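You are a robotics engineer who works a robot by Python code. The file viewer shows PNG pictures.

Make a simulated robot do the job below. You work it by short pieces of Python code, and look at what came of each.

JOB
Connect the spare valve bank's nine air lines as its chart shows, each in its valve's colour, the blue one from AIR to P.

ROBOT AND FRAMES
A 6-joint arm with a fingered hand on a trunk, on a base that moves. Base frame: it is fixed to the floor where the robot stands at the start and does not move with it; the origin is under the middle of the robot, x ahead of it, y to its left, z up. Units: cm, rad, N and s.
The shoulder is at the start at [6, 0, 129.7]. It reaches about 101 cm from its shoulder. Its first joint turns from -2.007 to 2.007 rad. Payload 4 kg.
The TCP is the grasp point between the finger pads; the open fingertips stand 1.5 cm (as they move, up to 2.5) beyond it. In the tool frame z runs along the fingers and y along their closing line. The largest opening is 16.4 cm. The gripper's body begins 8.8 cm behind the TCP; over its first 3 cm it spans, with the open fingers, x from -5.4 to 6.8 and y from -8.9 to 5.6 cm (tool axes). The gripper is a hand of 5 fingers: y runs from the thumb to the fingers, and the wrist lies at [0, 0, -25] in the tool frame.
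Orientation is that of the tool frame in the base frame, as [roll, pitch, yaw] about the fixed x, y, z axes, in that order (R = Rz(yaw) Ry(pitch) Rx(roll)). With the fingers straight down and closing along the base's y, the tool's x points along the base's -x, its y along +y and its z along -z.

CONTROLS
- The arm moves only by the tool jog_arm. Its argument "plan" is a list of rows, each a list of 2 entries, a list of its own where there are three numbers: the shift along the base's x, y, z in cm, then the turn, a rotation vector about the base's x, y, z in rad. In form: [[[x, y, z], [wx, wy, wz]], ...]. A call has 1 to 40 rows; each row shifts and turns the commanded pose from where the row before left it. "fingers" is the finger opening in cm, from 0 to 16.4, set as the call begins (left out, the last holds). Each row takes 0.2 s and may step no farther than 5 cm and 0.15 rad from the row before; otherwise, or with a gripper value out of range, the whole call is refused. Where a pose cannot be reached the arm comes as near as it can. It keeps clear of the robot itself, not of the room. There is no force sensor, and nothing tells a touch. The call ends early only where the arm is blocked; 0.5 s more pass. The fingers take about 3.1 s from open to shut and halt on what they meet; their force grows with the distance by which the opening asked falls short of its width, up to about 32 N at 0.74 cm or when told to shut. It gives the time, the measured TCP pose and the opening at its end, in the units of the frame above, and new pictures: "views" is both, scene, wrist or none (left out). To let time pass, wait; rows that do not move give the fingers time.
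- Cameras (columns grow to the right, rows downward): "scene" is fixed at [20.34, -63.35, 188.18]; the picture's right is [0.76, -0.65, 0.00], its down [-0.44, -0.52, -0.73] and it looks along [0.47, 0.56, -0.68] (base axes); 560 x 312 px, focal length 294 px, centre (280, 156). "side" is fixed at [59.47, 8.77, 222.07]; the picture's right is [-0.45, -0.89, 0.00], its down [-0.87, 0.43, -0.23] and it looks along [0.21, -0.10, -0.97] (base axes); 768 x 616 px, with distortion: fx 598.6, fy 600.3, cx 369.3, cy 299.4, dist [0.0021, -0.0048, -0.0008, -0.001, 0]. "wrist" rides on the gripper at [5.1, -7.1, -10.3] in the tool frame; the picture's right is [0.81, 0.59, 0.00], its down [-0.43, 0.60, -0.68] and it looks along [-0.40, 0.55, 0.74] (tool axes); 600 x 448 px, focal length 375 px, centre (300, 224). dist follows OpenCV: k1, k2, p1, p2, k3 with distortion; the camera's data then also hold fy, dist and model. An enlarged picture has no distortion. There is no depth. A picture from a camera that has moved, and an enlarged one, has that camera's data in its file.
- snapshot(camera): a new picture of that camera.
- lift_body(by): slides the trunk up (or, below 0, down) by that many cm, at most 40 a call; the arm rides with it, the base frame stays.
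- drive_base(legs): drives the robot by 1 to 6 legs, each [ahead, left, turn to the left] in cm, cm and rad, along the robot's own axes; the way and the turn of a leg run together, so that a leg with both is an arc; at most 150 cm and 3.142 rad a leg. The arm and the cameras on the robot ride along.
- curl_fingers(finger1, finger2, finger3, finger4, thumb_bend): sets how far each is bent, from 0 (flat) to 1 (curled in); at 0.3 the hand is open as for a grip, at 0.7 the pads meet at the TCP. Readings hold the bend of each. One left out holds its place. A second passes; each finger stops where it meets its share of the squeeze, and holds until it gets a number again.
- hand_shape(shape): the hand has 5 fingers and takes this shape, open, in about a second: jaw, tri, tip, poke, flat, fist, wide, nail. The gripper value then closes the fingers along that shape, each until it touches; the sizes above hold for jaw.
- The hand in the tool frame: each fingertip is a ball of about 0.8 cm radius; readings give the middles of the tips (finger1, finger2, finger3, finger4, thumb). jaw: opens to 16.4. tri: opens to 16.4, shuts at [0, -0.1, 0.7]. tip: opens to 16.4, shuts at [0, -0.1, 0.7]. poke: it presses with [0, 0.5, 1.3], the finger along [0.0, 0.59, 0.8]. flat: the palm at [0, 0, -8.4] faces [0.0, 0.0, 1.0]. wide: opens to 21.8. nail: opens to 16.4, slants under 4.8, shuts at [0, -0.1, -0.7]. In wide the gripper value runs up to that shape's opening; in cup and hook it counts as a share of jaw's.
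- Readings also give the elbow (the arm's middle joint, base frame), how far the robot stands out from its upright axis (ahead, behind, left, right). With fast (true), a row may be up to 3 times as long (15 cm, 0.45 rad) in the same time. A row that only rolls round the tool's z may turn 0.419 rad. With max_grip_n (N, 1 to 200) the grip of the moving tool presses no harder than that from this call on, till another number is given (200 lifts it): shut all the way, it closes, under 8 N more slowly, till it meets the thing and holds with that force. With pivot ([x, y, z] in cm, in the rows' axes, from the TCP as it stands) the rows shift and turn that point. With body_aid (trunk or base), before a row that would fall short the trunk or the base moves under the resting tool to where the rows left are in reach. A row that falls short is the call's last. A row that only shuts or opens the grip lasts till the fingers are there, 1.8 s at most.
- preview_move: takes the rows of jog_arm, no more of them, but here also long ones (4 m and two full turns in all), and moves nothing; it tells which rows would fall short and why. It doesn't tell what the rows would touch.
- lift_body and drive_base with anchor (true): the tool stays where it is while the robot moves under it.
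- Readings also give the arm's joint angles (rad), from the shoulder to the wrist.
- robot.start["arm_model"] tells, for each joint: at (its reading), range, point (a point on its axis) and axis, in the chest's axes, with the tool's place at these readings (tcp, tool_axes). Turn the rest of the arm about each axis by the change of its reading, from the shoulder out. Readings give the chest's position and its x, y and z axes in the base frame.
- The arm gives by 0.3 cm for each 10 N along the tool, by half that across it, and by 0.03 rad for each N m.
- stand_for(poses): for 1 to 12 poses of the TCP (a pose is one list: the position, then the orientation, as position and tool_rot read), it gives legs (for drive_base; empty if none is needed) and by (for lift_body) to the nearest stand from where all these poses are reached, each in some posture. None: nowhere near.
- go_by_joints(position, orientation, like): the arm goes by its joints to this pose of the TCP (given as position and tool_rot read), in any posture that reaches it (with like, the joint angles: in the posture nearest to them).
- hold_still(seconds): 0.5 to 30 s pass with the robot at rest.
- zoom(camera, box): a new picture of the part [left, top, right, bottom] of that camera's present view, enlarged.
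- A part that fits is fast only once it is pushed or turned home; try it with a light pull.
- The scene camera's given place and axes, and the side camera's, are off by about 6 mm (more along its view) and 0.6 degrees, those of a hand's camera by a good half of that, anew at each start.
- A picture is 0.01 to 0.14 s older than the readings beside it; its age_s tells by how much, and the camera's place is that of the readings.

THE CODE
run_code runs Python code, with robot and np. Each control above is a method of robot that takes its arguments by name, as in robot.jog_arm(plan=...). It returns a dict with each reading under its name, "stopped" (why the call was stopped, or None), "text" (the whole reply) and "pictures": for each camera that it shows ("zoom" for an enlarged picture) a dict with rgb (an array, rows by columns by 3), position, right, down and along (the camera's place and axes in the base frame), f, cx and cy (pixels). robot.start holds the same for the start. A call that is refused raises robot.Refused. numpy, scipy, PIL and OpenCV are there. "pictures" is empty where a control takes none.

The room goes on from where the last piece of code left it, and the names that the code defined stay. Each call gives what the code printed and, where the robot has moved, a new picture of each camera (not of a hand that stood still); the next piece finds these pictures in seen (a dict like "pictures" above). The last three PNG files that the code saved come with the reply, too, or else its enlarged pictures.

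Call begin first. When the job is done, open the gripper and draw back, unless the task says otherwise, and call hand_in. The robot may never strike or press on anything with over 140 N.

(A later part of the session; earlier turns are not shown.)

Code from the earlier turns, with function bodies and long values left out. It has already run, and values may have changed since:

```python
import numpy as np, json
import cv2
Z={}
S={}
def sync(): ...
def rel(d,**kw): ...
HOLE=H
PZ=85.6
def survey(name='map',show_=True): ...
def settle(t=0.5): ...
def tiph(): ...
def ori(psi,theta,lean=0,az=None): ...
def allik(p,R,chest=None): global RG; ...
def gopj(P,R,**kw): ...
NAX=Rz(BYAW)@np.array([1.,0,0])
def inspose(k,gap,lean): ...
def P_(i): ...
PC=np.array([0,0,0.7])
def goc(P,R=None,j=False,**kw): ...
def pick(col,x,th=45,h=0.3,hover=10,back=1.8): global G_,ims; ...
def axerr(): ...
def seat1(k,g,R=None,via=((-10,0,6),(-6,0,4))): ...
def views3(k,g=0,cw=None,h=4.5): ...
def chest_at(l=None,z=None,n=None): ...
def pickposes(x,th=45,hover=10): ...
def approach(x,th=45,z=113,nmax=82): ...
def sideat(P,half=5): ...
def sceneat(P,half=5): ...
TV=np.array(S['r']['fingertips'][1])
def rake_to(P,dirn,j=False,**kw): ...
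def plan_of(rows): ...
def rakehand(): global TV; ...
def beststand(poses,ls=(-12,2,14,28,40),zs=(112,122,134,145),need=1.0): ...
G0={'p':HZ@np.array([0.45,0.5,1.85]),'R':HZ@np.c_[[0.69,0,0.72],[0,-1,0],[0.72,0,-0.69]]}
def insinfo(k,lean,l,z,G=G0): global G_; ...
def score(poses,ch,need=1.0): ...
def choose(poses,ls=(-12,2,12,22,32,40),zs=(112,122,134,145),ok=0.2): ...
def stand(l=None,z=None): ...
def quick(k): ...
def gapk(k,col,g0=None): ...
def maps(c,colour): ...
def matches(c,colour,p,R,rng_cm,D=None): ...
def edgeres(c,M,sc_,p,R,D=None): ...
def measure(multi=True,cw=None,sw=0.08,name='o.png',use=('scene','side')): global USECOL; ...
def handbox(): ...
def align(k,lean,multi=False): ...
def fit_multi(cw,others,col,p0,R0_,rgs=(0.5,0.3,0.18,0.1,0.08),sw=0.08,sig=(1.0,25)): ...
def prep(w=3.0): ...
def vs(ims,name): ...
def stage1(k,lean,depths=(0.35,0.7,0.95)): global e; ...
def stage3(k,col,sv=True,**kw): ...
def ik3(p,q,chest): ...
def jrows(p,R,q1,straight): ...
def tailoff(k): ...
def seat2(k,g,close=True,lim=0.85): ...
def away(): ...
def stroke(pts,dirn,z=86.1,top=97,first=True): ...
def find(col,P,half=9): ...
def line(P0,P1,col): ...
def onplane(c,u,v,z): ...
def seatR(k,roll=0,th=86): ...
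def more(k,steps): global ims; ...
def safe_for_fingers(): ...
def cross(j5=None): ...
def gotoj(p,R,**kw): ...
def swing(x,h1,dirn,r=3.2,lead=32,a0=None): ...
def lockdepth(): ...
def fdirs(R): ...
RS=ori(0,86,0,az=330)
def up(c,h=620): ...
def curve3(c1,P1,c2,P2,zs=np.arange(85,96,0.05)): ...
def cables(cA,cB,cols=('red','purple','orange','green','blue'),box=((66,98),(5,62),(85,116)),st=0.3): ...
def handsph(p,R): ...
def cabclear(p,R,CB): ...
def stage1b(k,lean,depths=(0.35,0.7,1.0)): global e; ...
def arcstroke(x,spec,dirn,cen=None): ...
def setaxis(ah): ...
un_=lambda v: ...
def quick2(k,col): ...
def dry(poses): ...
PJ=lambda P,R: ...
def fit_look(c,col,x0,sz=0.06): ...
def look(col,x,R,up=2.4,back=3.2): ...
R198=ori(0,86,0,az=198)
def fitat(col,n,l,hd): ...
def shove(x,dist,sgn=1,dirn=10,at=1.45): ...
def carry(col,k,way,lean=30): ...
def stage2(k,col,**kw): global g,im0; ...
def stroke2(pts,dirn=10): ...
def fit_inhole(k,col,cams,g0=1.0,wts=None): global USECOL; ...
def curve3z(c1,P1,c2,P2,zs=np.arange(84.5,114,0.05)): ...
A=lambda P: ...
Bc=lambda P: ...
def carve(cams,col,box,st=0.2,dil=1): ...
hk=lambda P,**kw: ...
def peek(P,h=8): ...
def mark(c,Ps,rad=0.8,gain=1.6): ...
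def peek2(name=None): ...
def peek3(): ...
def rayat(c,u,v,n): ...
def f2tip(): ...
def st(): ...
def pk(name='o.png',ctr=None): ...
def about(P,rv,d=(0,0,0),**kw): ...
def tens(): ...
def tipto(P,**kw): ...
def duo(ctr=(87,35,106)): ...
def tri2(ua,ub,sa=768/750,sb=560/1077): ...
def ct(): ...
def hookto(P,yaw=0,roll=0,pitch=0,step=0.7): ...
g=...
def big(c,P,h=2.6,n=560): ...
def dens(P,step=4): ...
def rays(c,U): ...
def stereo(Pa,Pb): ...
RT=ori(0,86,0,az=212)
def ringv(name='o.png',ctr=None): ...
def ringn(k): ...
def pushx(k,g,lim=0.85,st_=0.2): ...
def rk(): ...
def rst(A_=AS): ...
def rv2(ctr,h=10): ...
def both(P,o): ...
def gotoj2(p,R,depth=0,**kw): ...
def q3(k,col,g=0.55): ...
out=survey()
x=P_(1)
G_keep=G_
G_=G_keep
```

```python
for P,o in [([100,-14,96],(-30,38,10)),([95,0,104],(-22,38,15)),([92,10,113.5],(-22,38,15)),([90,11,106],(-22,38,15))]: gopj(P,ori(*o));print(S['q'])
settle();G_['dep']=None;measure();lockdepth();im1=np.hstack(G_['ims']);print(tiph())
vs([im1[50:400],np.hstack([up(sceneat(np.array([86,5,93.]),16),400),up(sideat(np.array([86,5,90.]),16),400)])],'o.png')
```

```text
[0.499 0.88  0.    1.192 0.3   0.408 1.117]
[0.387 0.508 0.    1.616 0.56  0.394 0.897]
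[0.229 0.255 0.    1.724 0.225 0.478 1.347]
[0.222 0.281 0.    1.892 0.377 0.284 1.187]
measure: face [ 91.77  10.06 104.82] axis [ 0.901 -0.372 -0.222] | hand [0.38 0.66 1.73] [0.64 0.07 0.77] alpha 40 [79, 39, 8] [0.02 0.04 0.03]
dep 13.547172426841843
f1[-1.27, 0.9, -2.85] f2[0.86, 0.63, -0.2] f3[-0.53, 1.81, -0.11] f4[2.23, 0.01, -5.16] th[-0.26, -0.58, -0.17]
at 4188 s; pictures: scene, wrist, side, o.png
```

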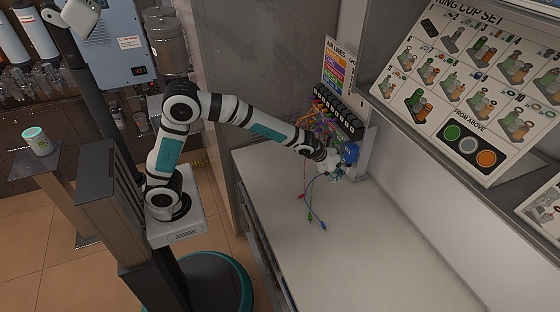

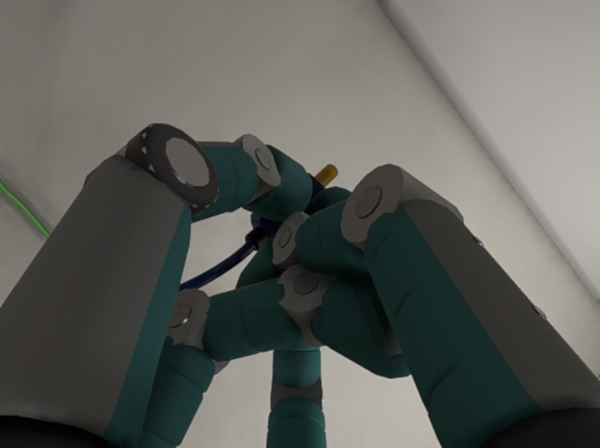

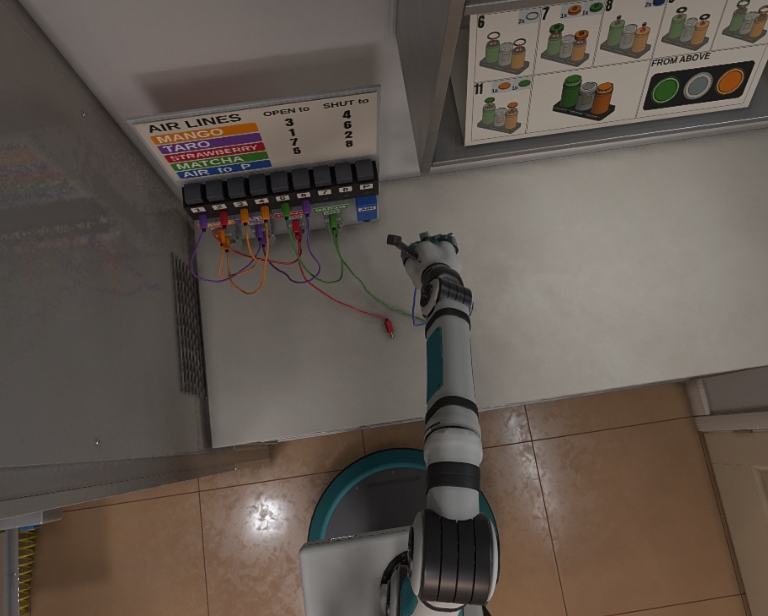

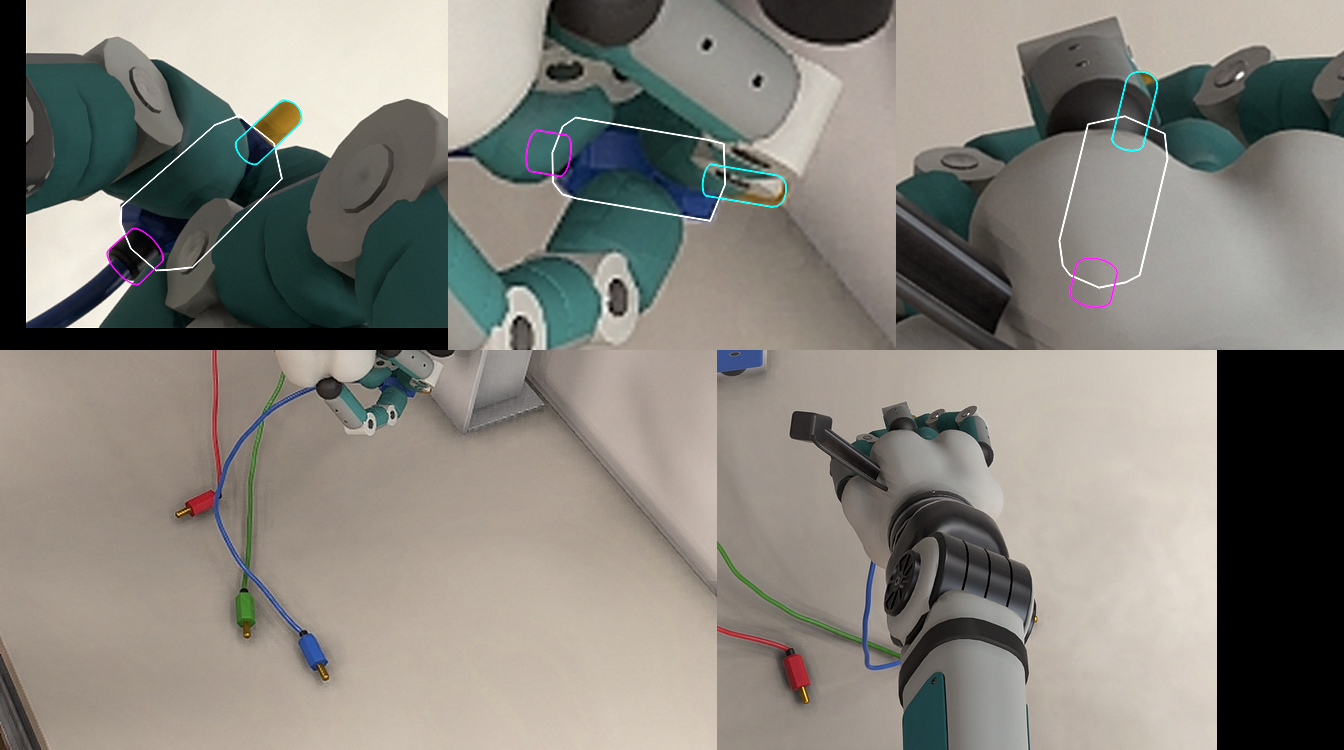

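```python
gopj([89,16,104],ori(-8,42,28));print(S['q'])
p_,R_=inspose('AIR',7,30);gotoj(p_+[0,-1,1],R_);settle();measure(name=None);print(S['q'],tiph())
e=align('AIR',30);print(e.round(2),axerr().round(1),tiph())
```

```text
[0.278 0.305 0.    1.991 1.396 0.457 0.124]
measure: face [ 92.52  20.59 102.59] axis [1.    0.001 0.015] | hand [0.39 0.66 1.71] [0.65 0.07 0.76] alpha 41 [83, 0, 87] [-0.05  0.1  -0.02]
[ 0.216  0.342  0.     2.035  1.794  0.513 -0.4  ] f1[-1.27, 0.9, -2.85] f2[0.86, 0.63, -0.2] f3[-0.53, 1.81, -0.11] f4[2.23, 0.01, -5.16] th[-0.27, -0.74, 0.05]
holes ['AIR'] [0.06 0.03 0.06] 0.2
measure: face [ 95.57  21.57 101.5 ] axis [ 1.    -0.    -0.001] | hand [0.39 0.67 1.71] [0.65 0.07 0.76] alpha 41 [83, 0, 81] [ 0.01 -0.    0.  ]
  tip-hole [-3.85  0.04 -0.06]
holes ['AIR', 'AIR'] [0.02 0.04 0.01] 0.1
measure: face [ 97.81  21.52 101.6 ] axis [ 1.     0.007 -0.006] | hand [0.39 0.68 1.71] [0.65 0.07 0.76] alpha 41 [81, 0, 84] [-0.    0.01 -0.  ]
  tip-hole [-1.61  0.    0.03]
holes ['AIR'] [ 0.02 -0.03  0.02] 0.1
measure: face [ 98.89  21.47 101.49] axis [ 1.     0.002 -0.011] | hand [0.36 0.67 1.72] [0.64 0.07 0.77] alpha 40 [48, 0, 79] [-0.   -0.01 -0.  ]
  tip-hole [-0.53 -0.06 -0.08]
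axis err [ 0.  -0.6  0.1] [ 0.175  0.494  0.     1.822  1.703  0.471 -0.264]
[-0.53 -0.06 -0.08] [ 0.  -0.6  0.1] f1[-1.27, 0.9, -2.85] f2[0.86, 0.63, -0.2] f3[-0.53, 1.81, -0.11] f4[2.23, 0.01, -5.16] th[-0.2, -0.65, 0.02]
at 4198 s; pictures: scene, wrist, side, o.png
```

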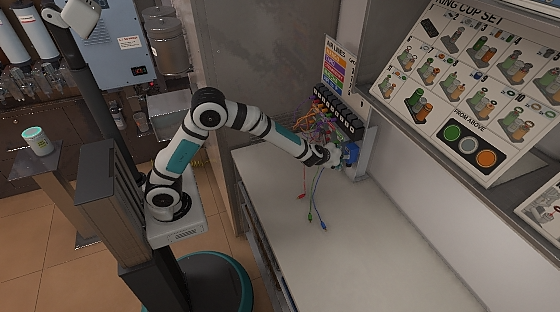

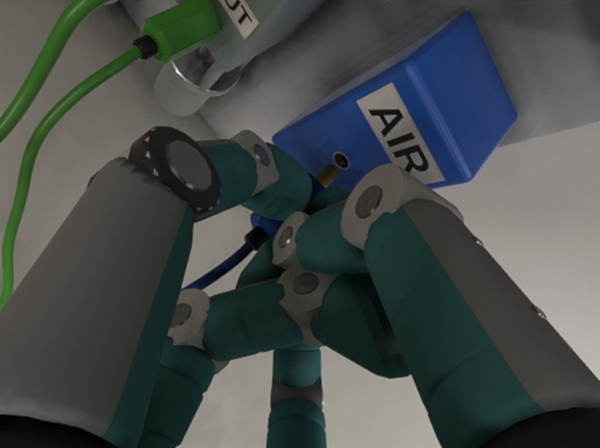

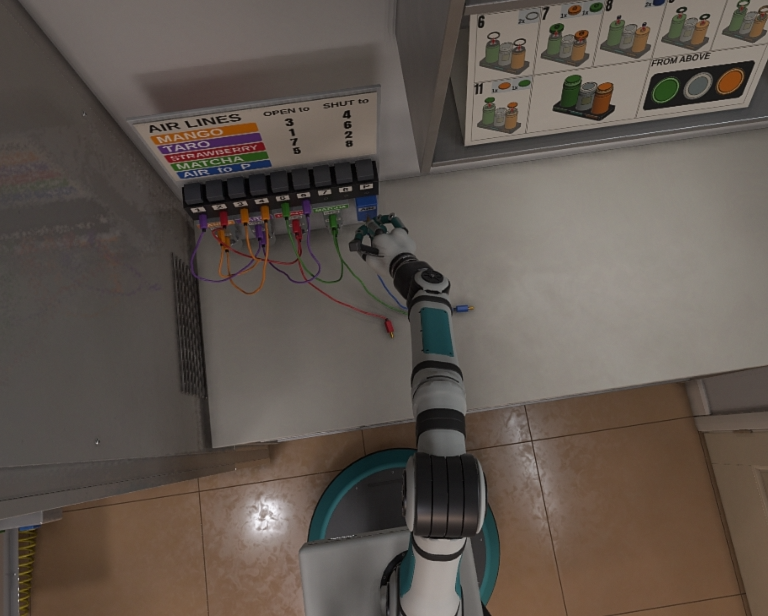

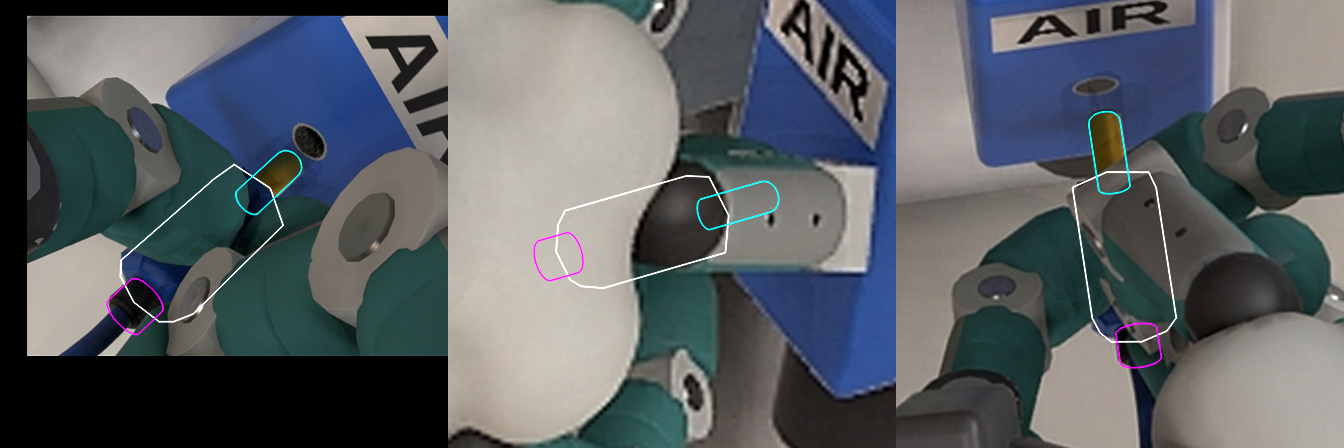

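```python
rel([0,-e[1],-e[2]]);ims=[]
rel(NAX*(0.4-e[0]),step=0.25);ims.append(q3('AIR','blue',1.0))
rel(NAX*0.35,step=0.2);ims.append(q3('AIR','blue',0.65))
vs(ims,'o.png')
```

```text
dev [ 0.07 -0.05 -0.08] f2[0.86, 0.63, -0.2] f3[-0.53, 1.81, -0.11] f4  th[-0.19, -0.65, -0.13] hand depth [ 0.34 -0.04 -0.03]
dev [-0.01  0.02 -0.04] f2[0.92, 0.44, -0.15] f3[-0.69, 1.66, -0.16] f 16] th[-0.2, -0.64, 0.0] hand depth [0.61 0.03 0.01]
at 4200 s; pictures: scene, wrist, side, o.png
```

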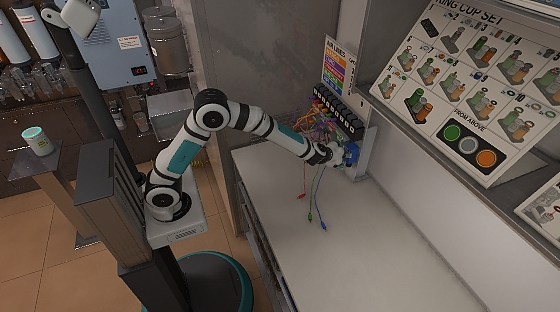

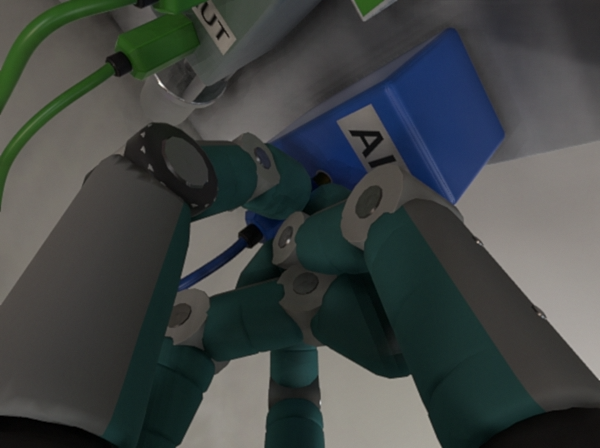

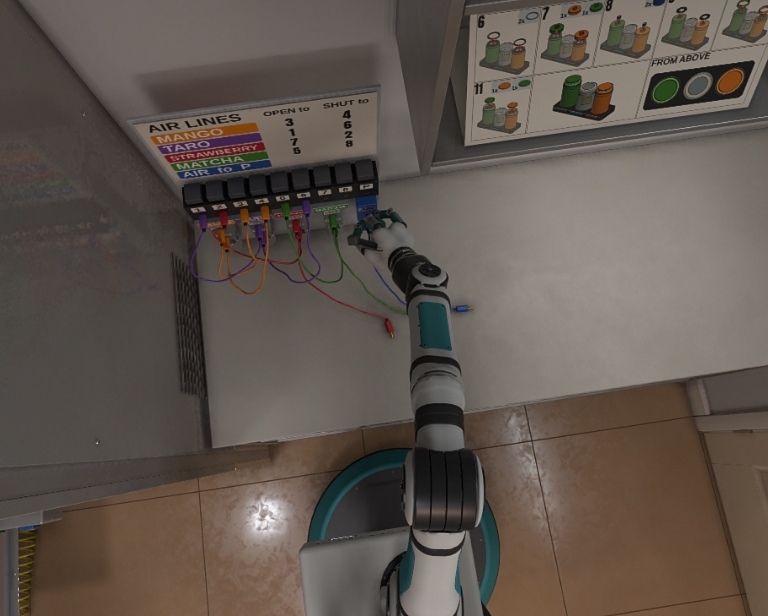

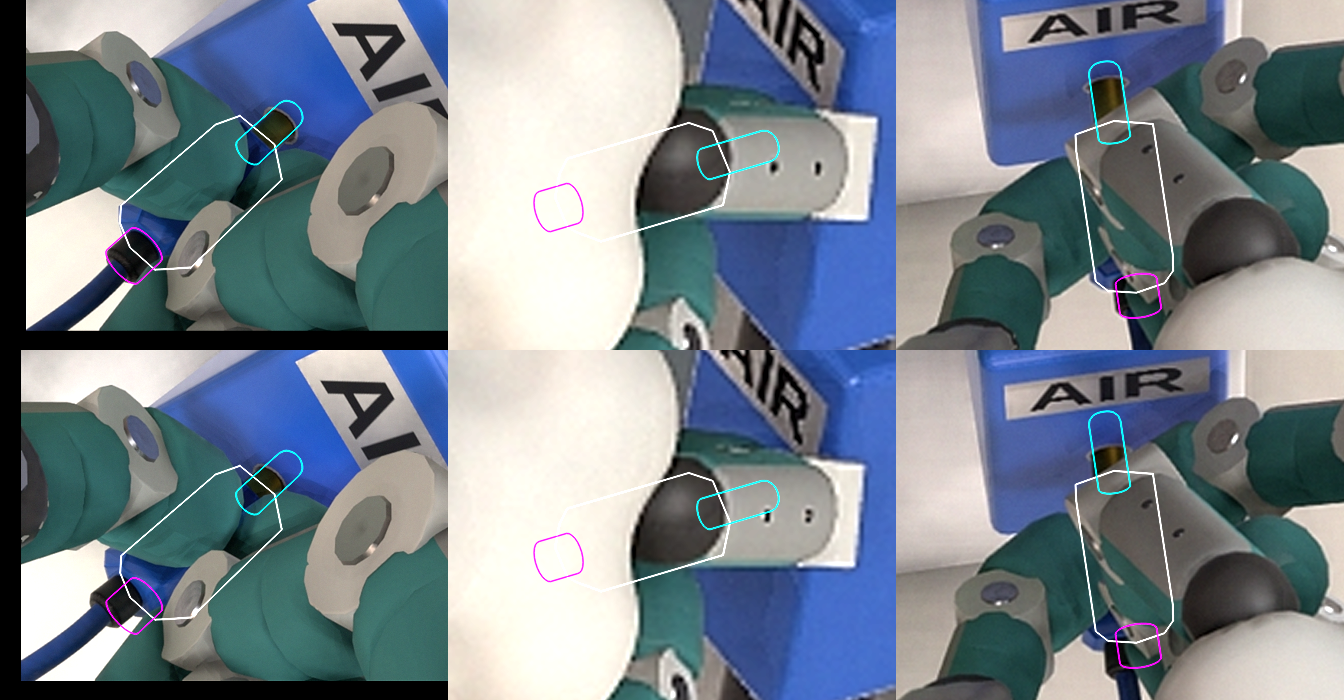

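```python
ims=[]
rel([-0.05,-0.25,0],step=0.2);settle();ims.append(q3('AIR','blue',0.75))
vs(ims,'o.png')
```

```text
dev [ 0.06  0.14 -0.03] f2[0.81, 0.37, -0.2] f3[-0.69, 1.66, -0.16] f4  th[-0.21, -0.69, -0.04] hand depth [ 0.64 -0.1   0.02]
at 4201 s; pictures: scene, wrist, side, o.png
```

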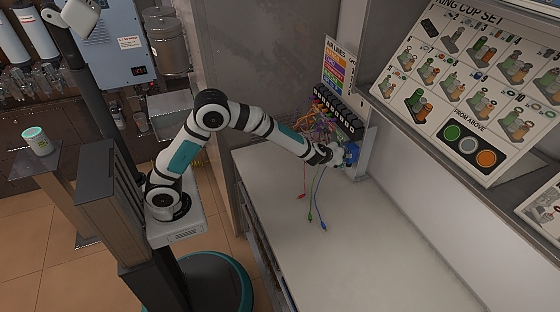

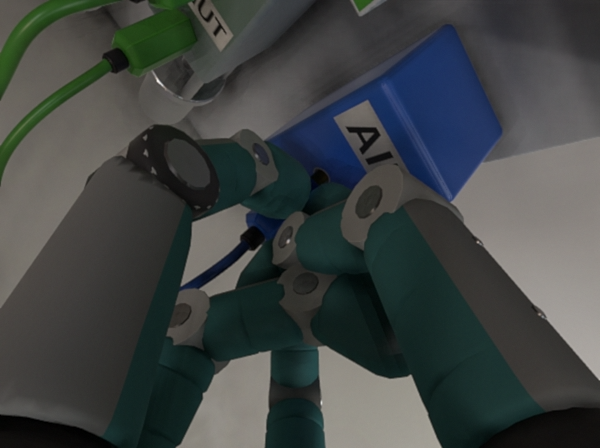

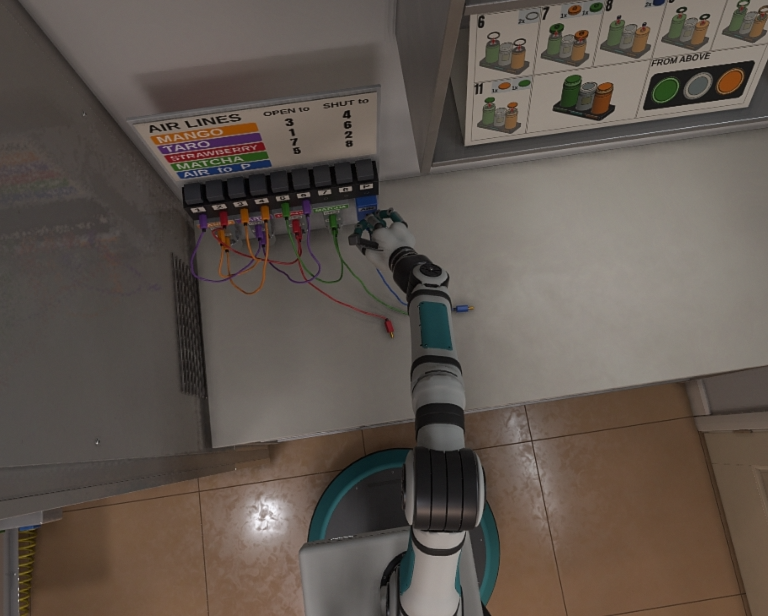

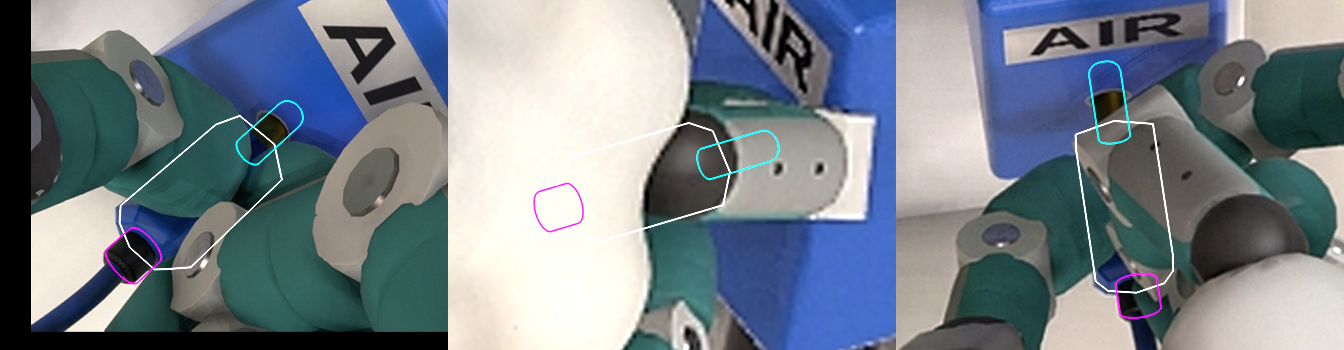

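```python
ims=[]
rel([0.2,0,0],step=0.2);settle();ims.append(q3('AIR','blue',0.6))
vs(ims,'o.png')
```

```text
dev [ 0.18  0.02 -0.03] f2[0.84, 0.25, -0.07] f3[-0.63, 1.73, -0.05] f 16] th[-0.2, -0.74, 0.0] hand depth [ 0.95 -0.21  0.03]
at 4203 s; pictures: scene, wrist, side, o.png
```

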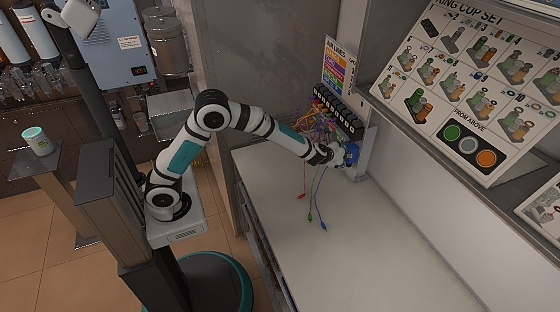

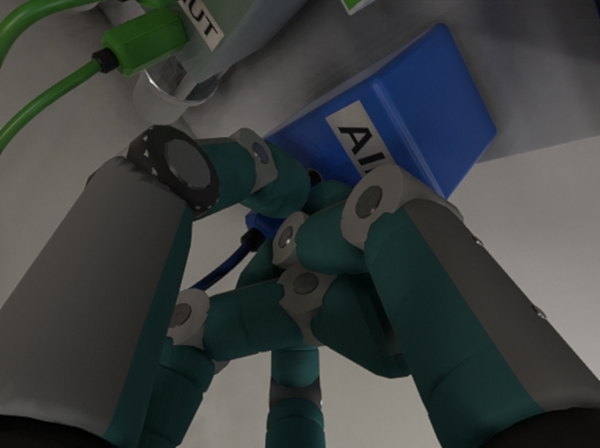

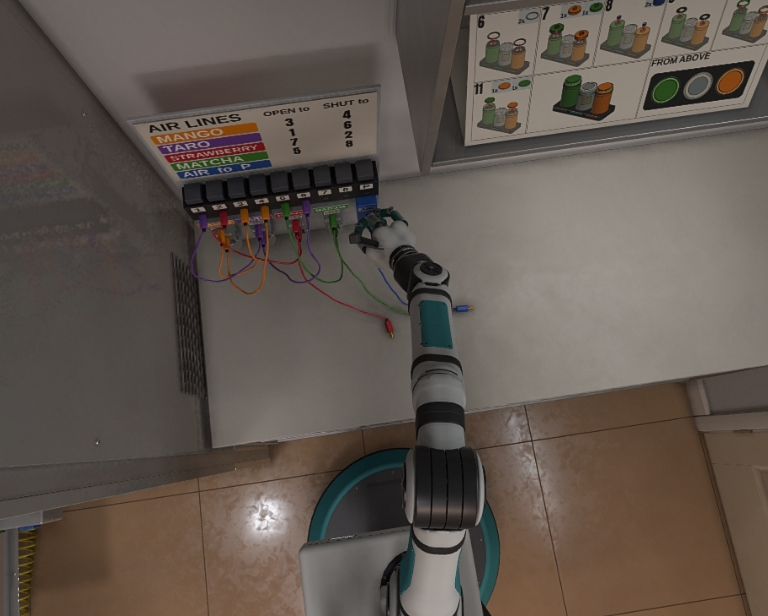

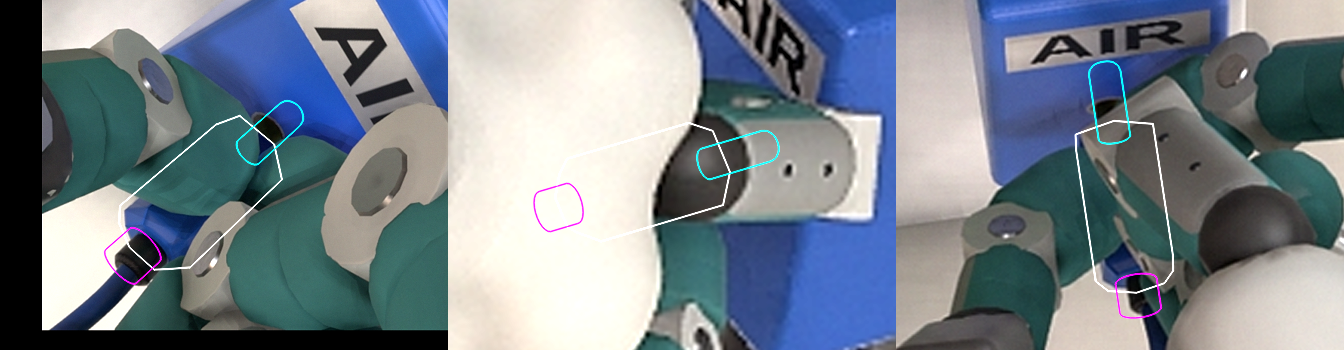

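```python
rel([0,0.07,0]);stage2('AIR','blue',R=RT)
```

```text
f1[-1.16, 0.95, -2.73] f2[1.53, 1.18, 0.33] f3[-0.73, 2.44, 0.41] f4[2.23, 0.01, -5.16] th[-0.81, -2.43, 0.35] [ 0.12  0.12 -0.09]
gap AIR (np.float64(0.51), 87, array([ 0.3,  3.3, 28.1]))
Traceback (most recent call last):
  File "code68", line 5, in goc
    return (gotoj if j else goto)(np.array(P,float)-R@PC,R,**kw)
           ~~~~~~~~~~~~~~~~~~~~~~^^^^^^^^^^^^^^^^^^^^^^^^^^^^^^^
  File "code178", line 18, in gotoj
    try: return _gotoj2(p,R,**kw)
                ~~~~~~~^^^^^^^^^^
  File "code353", line 2, in gotoj2
    try: return _gotoj1(p,R,**kw)
                ~~~~~~~^^^^^^^^^^
  File "code128", line 5, in gotoj
    if abs(dq[4]+dq[6])>2.6 and not spin: raise RuntimeError('would spin %s -> %s'%(S['q'].round(2),q1.round(2)))
                                          ^^^^^^^^^^^^^^^^^^^^^^^^^^^^^^^^^^^^^^^^^^^^^^^^^^^^^^^^^^^^^^^^^^^^^^^
RuntimeError: would spin [ 0.28 -0.09  0.    2.25  1.37  0.56  0.04] -> [ 0.03  0.38  0.    2.28 -0.03 -1.02 -2.12]
at 4220 s; pictures: scene, wrist, side, o.png
```

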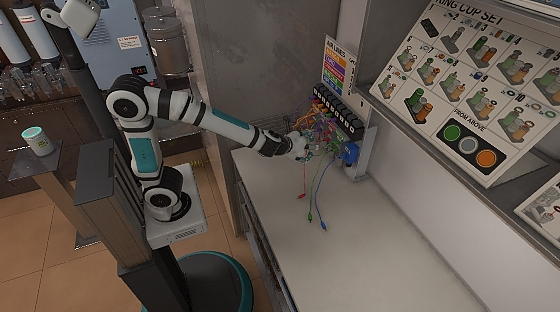

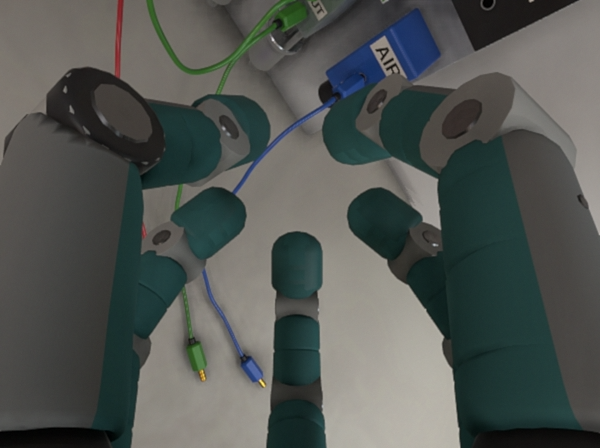

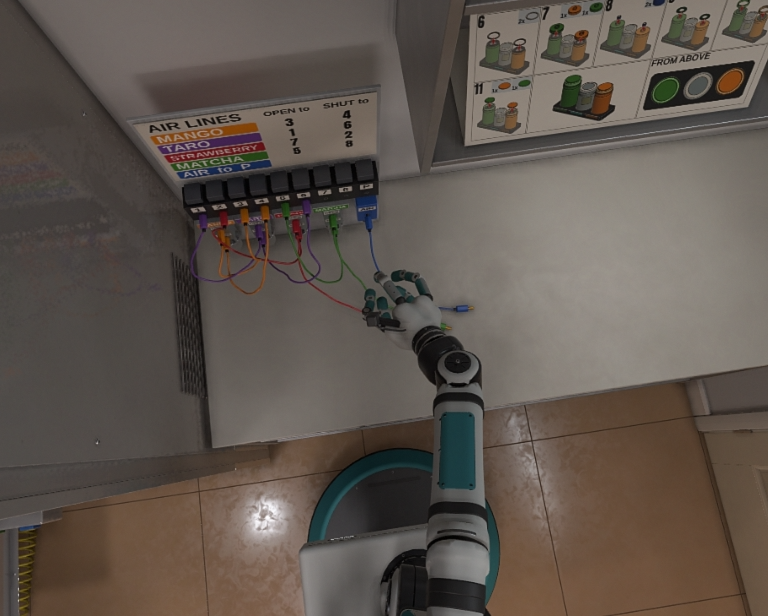

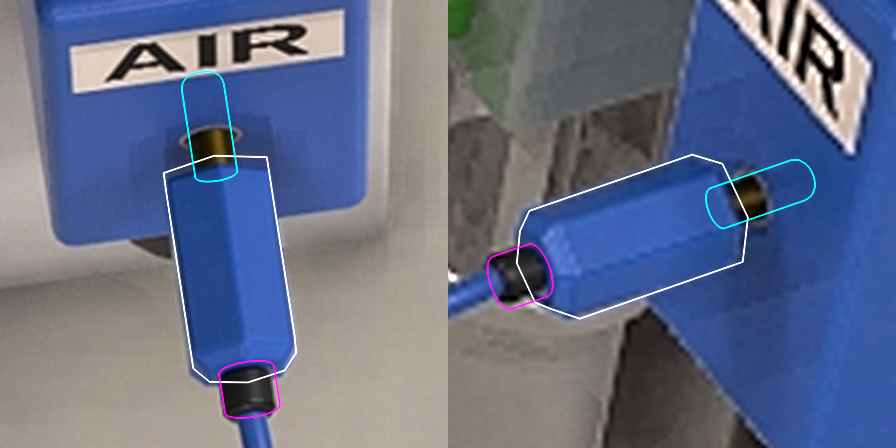

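```python
goc([85,12,110],ori(0,70,0,az=212),j=True,spin=True);print(S['q'])
e,cw=seat1('AIR',g[0],R=RT);vs([np.hstack(views3('AIR',g[0]))[50:400]],'o.png')
```

```text
[0.297 0.072 0.    2.349 2.604 0.552 1.381]
Traceback (most recent call last):
  File "code68", line 5, in goc
    return (gotoj if j else goto)(np.array(P,float)-R@PC,R,**kw)
           ~~~~~~~~~~~~~~~~~~~~~~^^^^^^^^^^^^^^^^^^^^^^^^^^^^^^^
  File "code178", line 18, in gotoj
    try: return _gotoj2(p,R,**kw)
                ~~~~~~~^^^^^^^^^^
  File "code353", line 2, in gotoj2
    try: return _gotoj1(p,R,**kw)
                ~~~~~~~^^^^^^^^^^
  File "code128", line 5, in gotoj
    if abs(dq[4]+dq[6])>2.6 and not spin: raise RuntimeError('would spin %s -> %s'%(S['q'].round(2),q1.round(2)))
                                          ^^^^^^^^^^^^^^^^^^^^^^^^^^^^^^^^^^^^^^^^^^^^^^^^^^^^^^^^^^^^^^^^^^^^^^^
RuntimeError: would spin [0.3  0.07 0.   2.35 2.6  0.55 1.38] -> [ 0.03  0.38  0.    2.28 -0.03 -1.02 -2.12]
at 4226 s; pictures: scene, wrist, side
```

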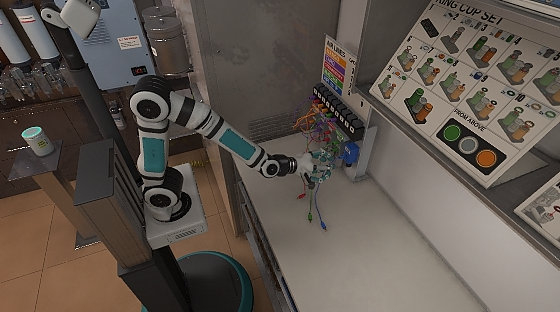

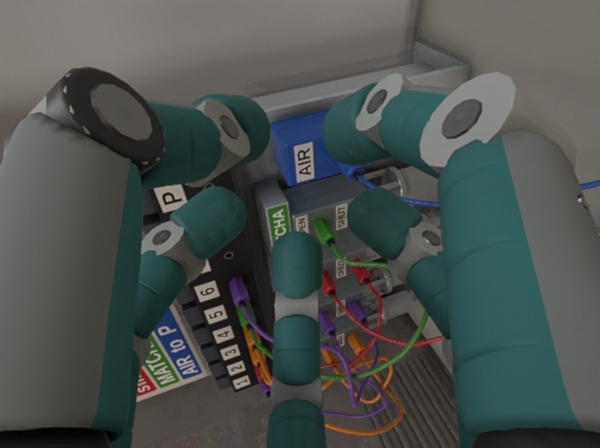

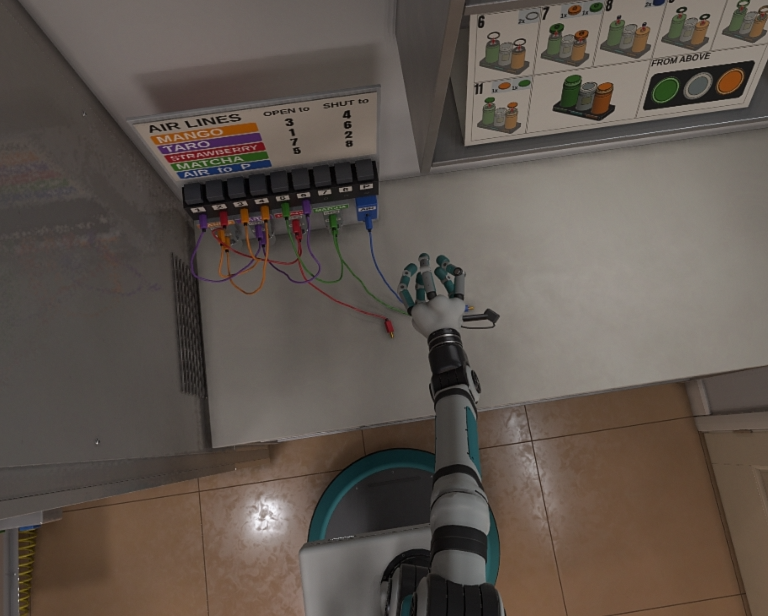

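```python
R354=ori(0,86,0,az=354)
goc([85,12,110],ori(0,66,0,az=354),j=True,spin=True);print(S['q'])
goc([86,15,110],R354,j=True,spin=True);print(S['q'])
e,cw=seat1('AIR',g[0],R=R354);vs([np.hstack(views3('AIR',g[0]))[50:400]],'o.png')
```

```text
[ 0.297  0.054  0.     2.318  2.487  0.449 -0.983]
crossed [ 2.37  -0.136 -0.867]
[ 0.216  0.232  0.     2.405 -0.251 -1.011  1.803]
no holes
ring [-5.04  0.04 -0.05] [ 0.023  0.613  0.     2.103 -0.021 -1.077  1.689]
no holes
ring [-2.45 -0.08  0.08] [ 0.42 -0.08  0.03] f1[2.72, -0.9, 0.58] f2[1.55, 2.18, 0.54] f3[-1.63, 2.18, 0.74] f4[-2.59, -0.85, 0.65] th[0.0, -2.75, 0.71]
at 4246 s; pictures: scene, wrist, side, o.png
```

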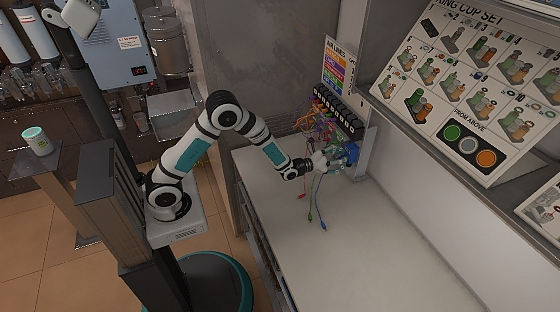

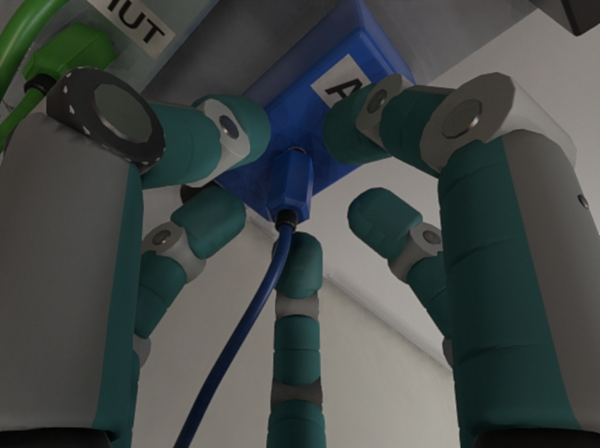

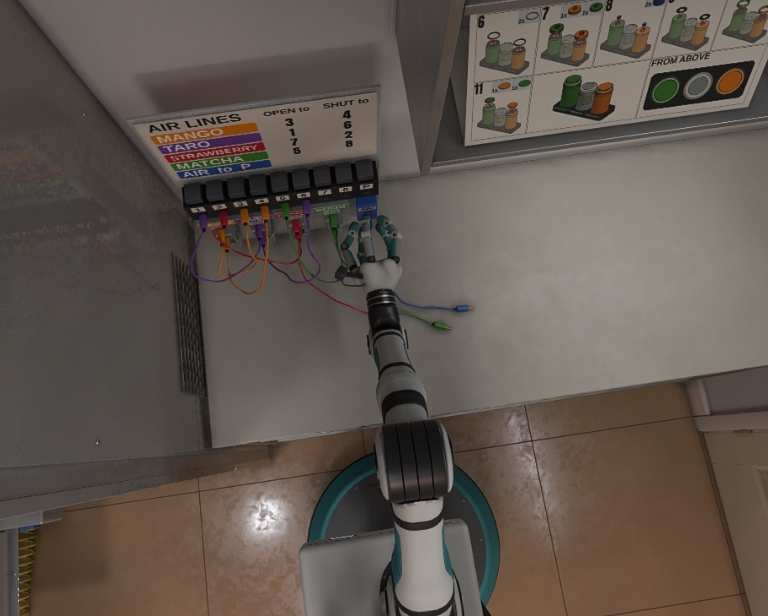

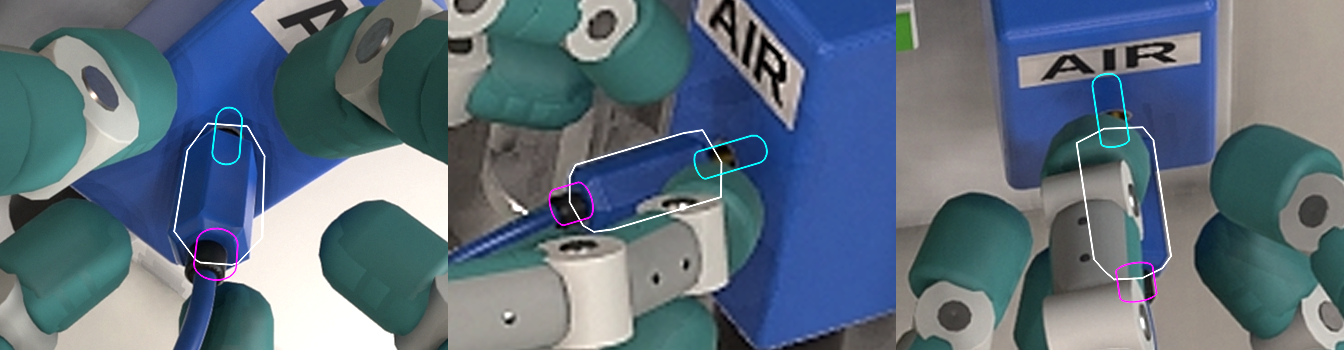

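```python
rel([0,0.05,-0.1]);settle();stage3('AIR','blue',sv=False)
```

```text
closed [1.   1.2  1.3  1.09 1.02] tail off [-0.02 -0.02]
  now [-0.02 -0.03]
push (moved, give) [(0.01, -0.19), (0.05, -0.35), (0.18, -0.42), (0.28, -0.52), (0.35, -0.65), ('w90', 0.37, -0.63), ('w180', 0.47, -0.53), ('w270', 0.48, -0.52), (0.48, -0.52), (0.75, -0.45), (0.77, -0.63), (0.76, -0.84), (0.78, -1.02)]
rest 0.72 pulled 0.71 back 0.73
gap AIR (np.float64(-0.13), 62, array([ 2.5,  0.8, 25.1]))
dict_keys(['GS', 'GO', 'MS', 'MO', 'TO', '1', 'SS', '2', '3', '4', 'SO', '5', 'TS', '6', 'AIR'])
at 4273 s; pictures: scene, wrist, side, o.png
```

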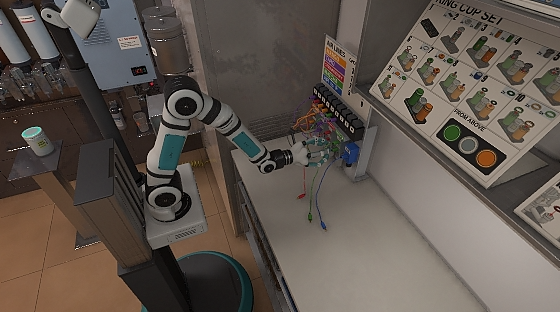

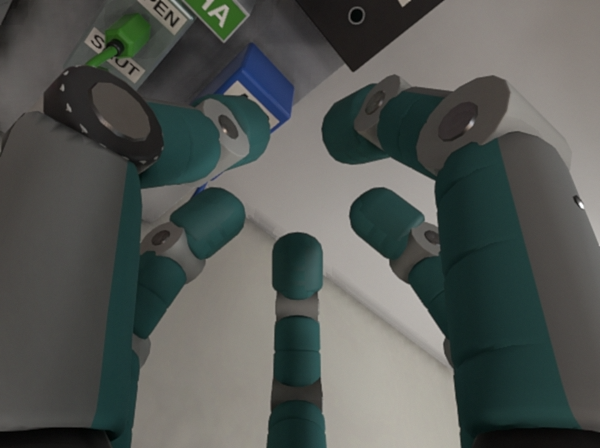

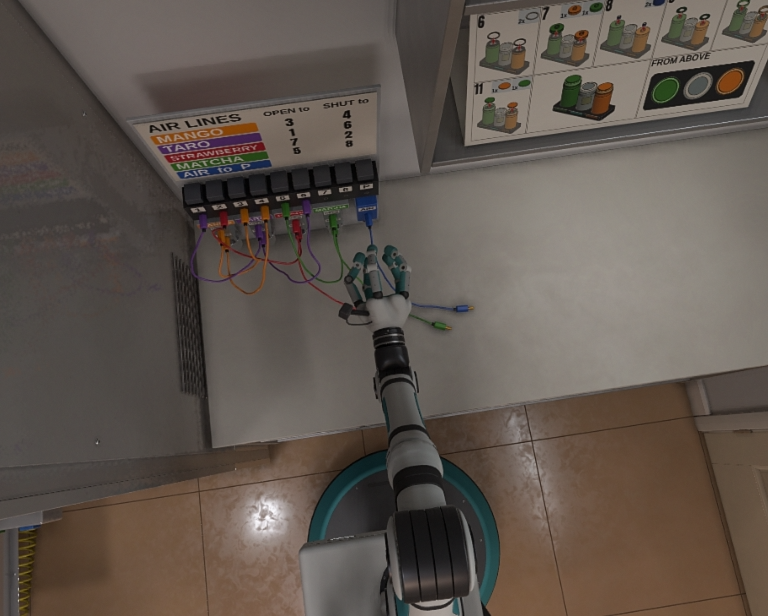

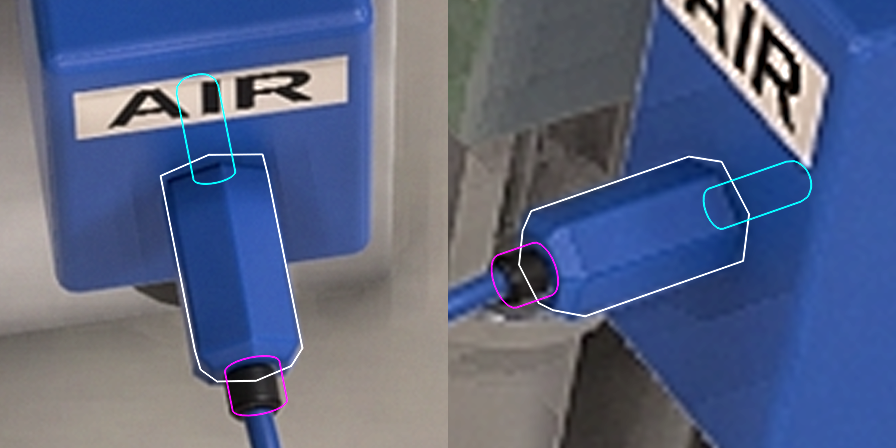

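```python
goc([86,14,114],ori(0,70,0,az=354),j=True);gopj([80,0,114],ori(-35,35,5),spin=True);print(S['q'])
gopj([74,-12,112],ori(-25,15,5),spin=True);rakehand();print(TV,S['q'])
out=survey()
```

```text
[ 0.37   0.052  0.     1.927 -0.131  0.552  1.621]
f1[-1.33, 0.94, -2.63] f2[1.93, 1.36, -0.65] f3[-0.65, 2.15, -0.88] f4[2.18, 0.15, -5.27] th[-0.69, -2.17, -0.73] [0.9, 0.69, 0.69, 1.0, 0.56]
[5.32 7.28 0.63] [0.689 0.288 0.    1.597 0.178 1.026 0.949]
0 blue [80.78  1.  ] -93.6 (155, 0.011)
1 green [77.12  6.87] -112.7 (160, 0.012)
2 red [77.82 19.52] -170.5 (159, 0.01)
at 4299 s; pictures: scene, wrist, side, map.png
```

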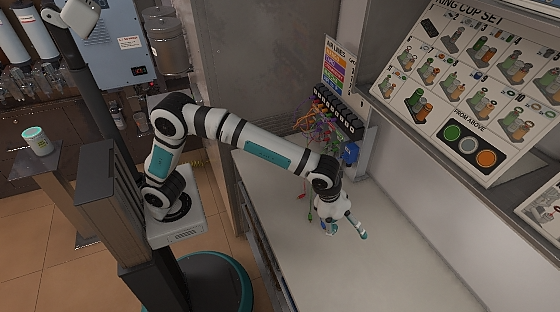

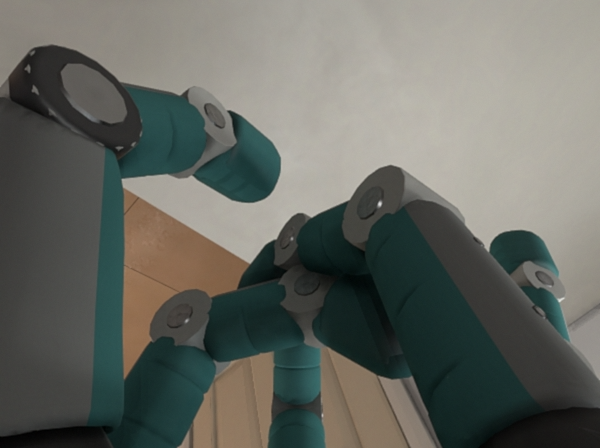

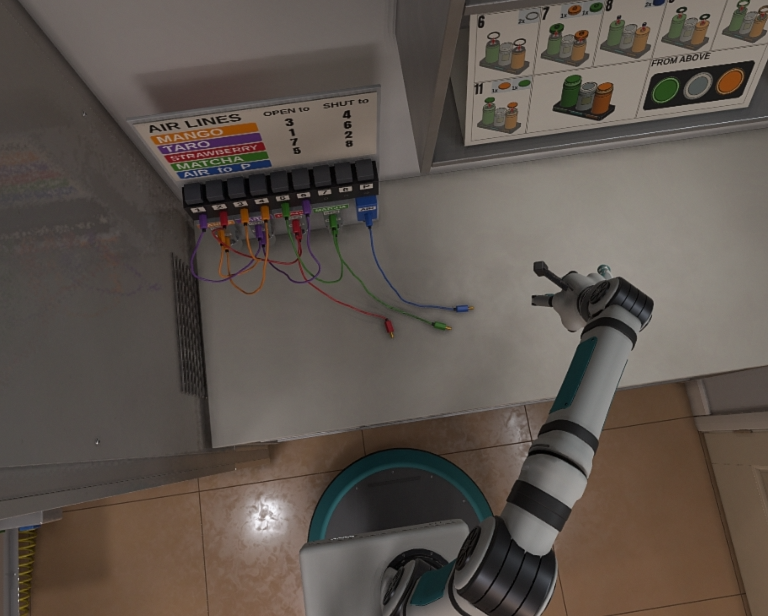

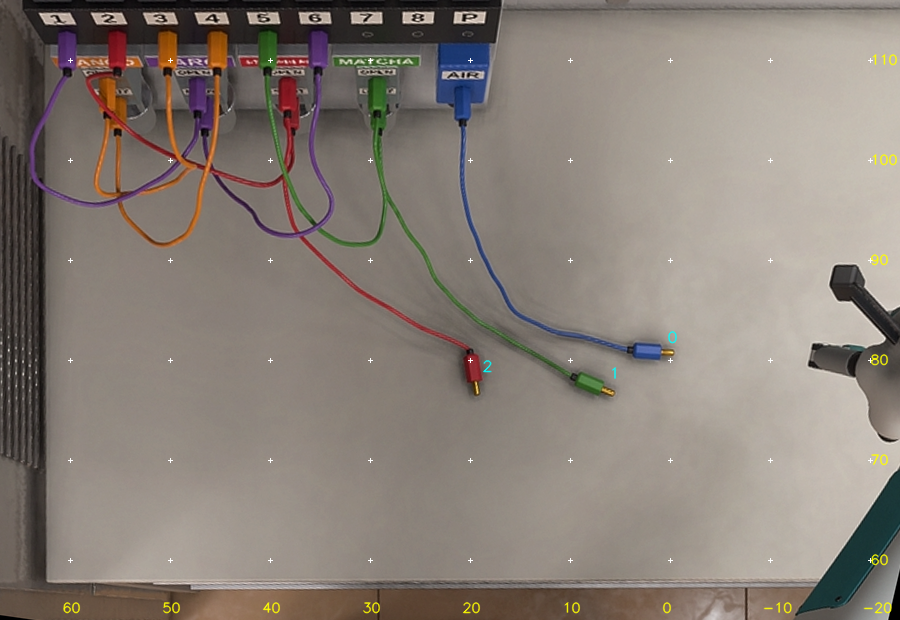

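```python
x=P_(2)
arcstroke(x,[(-35,3.0),(50,3.0)],10,cen=x[:2]);rake_to([72,-5,110],10,j=True)
x=find('red',np.array([77,20]));vs([up(sideat(np.array([79,17,PZ]),13),500)],'o.png')
```

```text
[80.3 17.8] [79.7 21.8]
[(array([  77.6,   20.2, -111.8]), (162, 0.01))]
at 4315 s; pictures: scene, wrist, side, o.png
```

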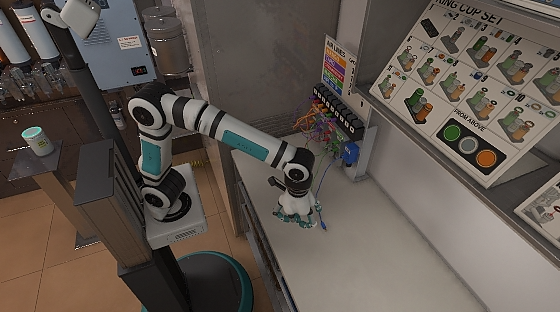

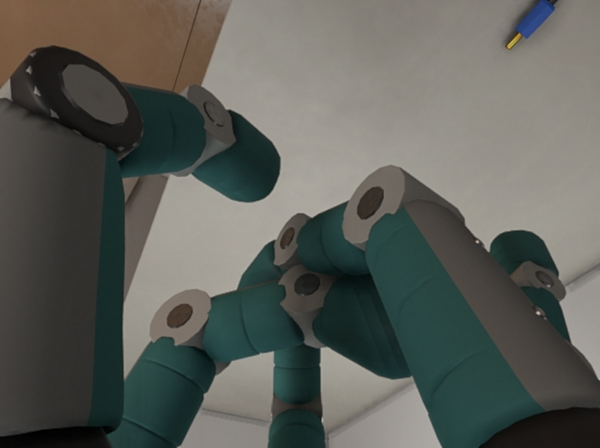

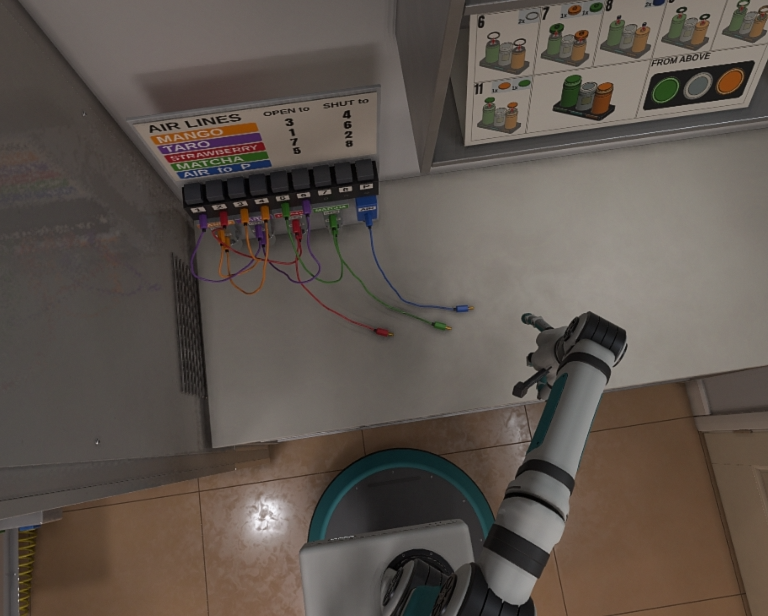

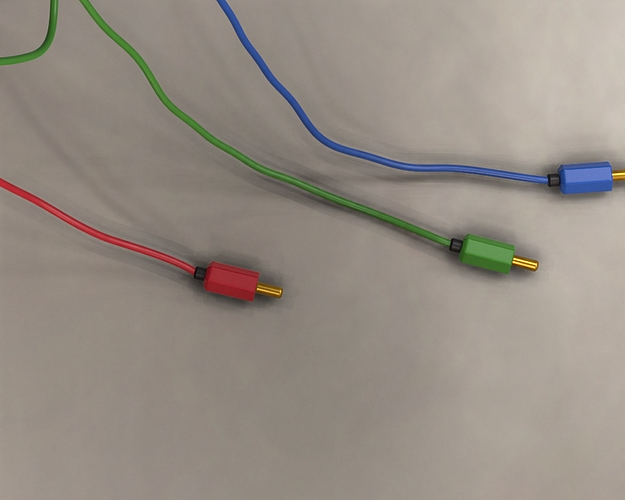

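```python
arcstroke(x,[(20,3.0),(64,3.0)],10,cen=x[:2]);rake_to([72,-5,110],10,j=True)
x=find('red',np.array([77,20]))
cA=sideat(np.array([88,30,100.]),13);cB=sceneat(np.array([88,30,100.]),14);Z['a']=cA;Z['b']=cB
vs([np.hstack([cv2.resize(mark(cA,[]),(750,600)),cv2.resize(mark(cB,[]),(1077,600))[:,20:1060]])],'o.png')
```

```text
[80.4 21.3] [78.9 22.9]
[(array([ 77.3,  20.5, -91. ]), (163, 0.01))]
at 4330 s; pictures: scene, wrist, side, o.png
```

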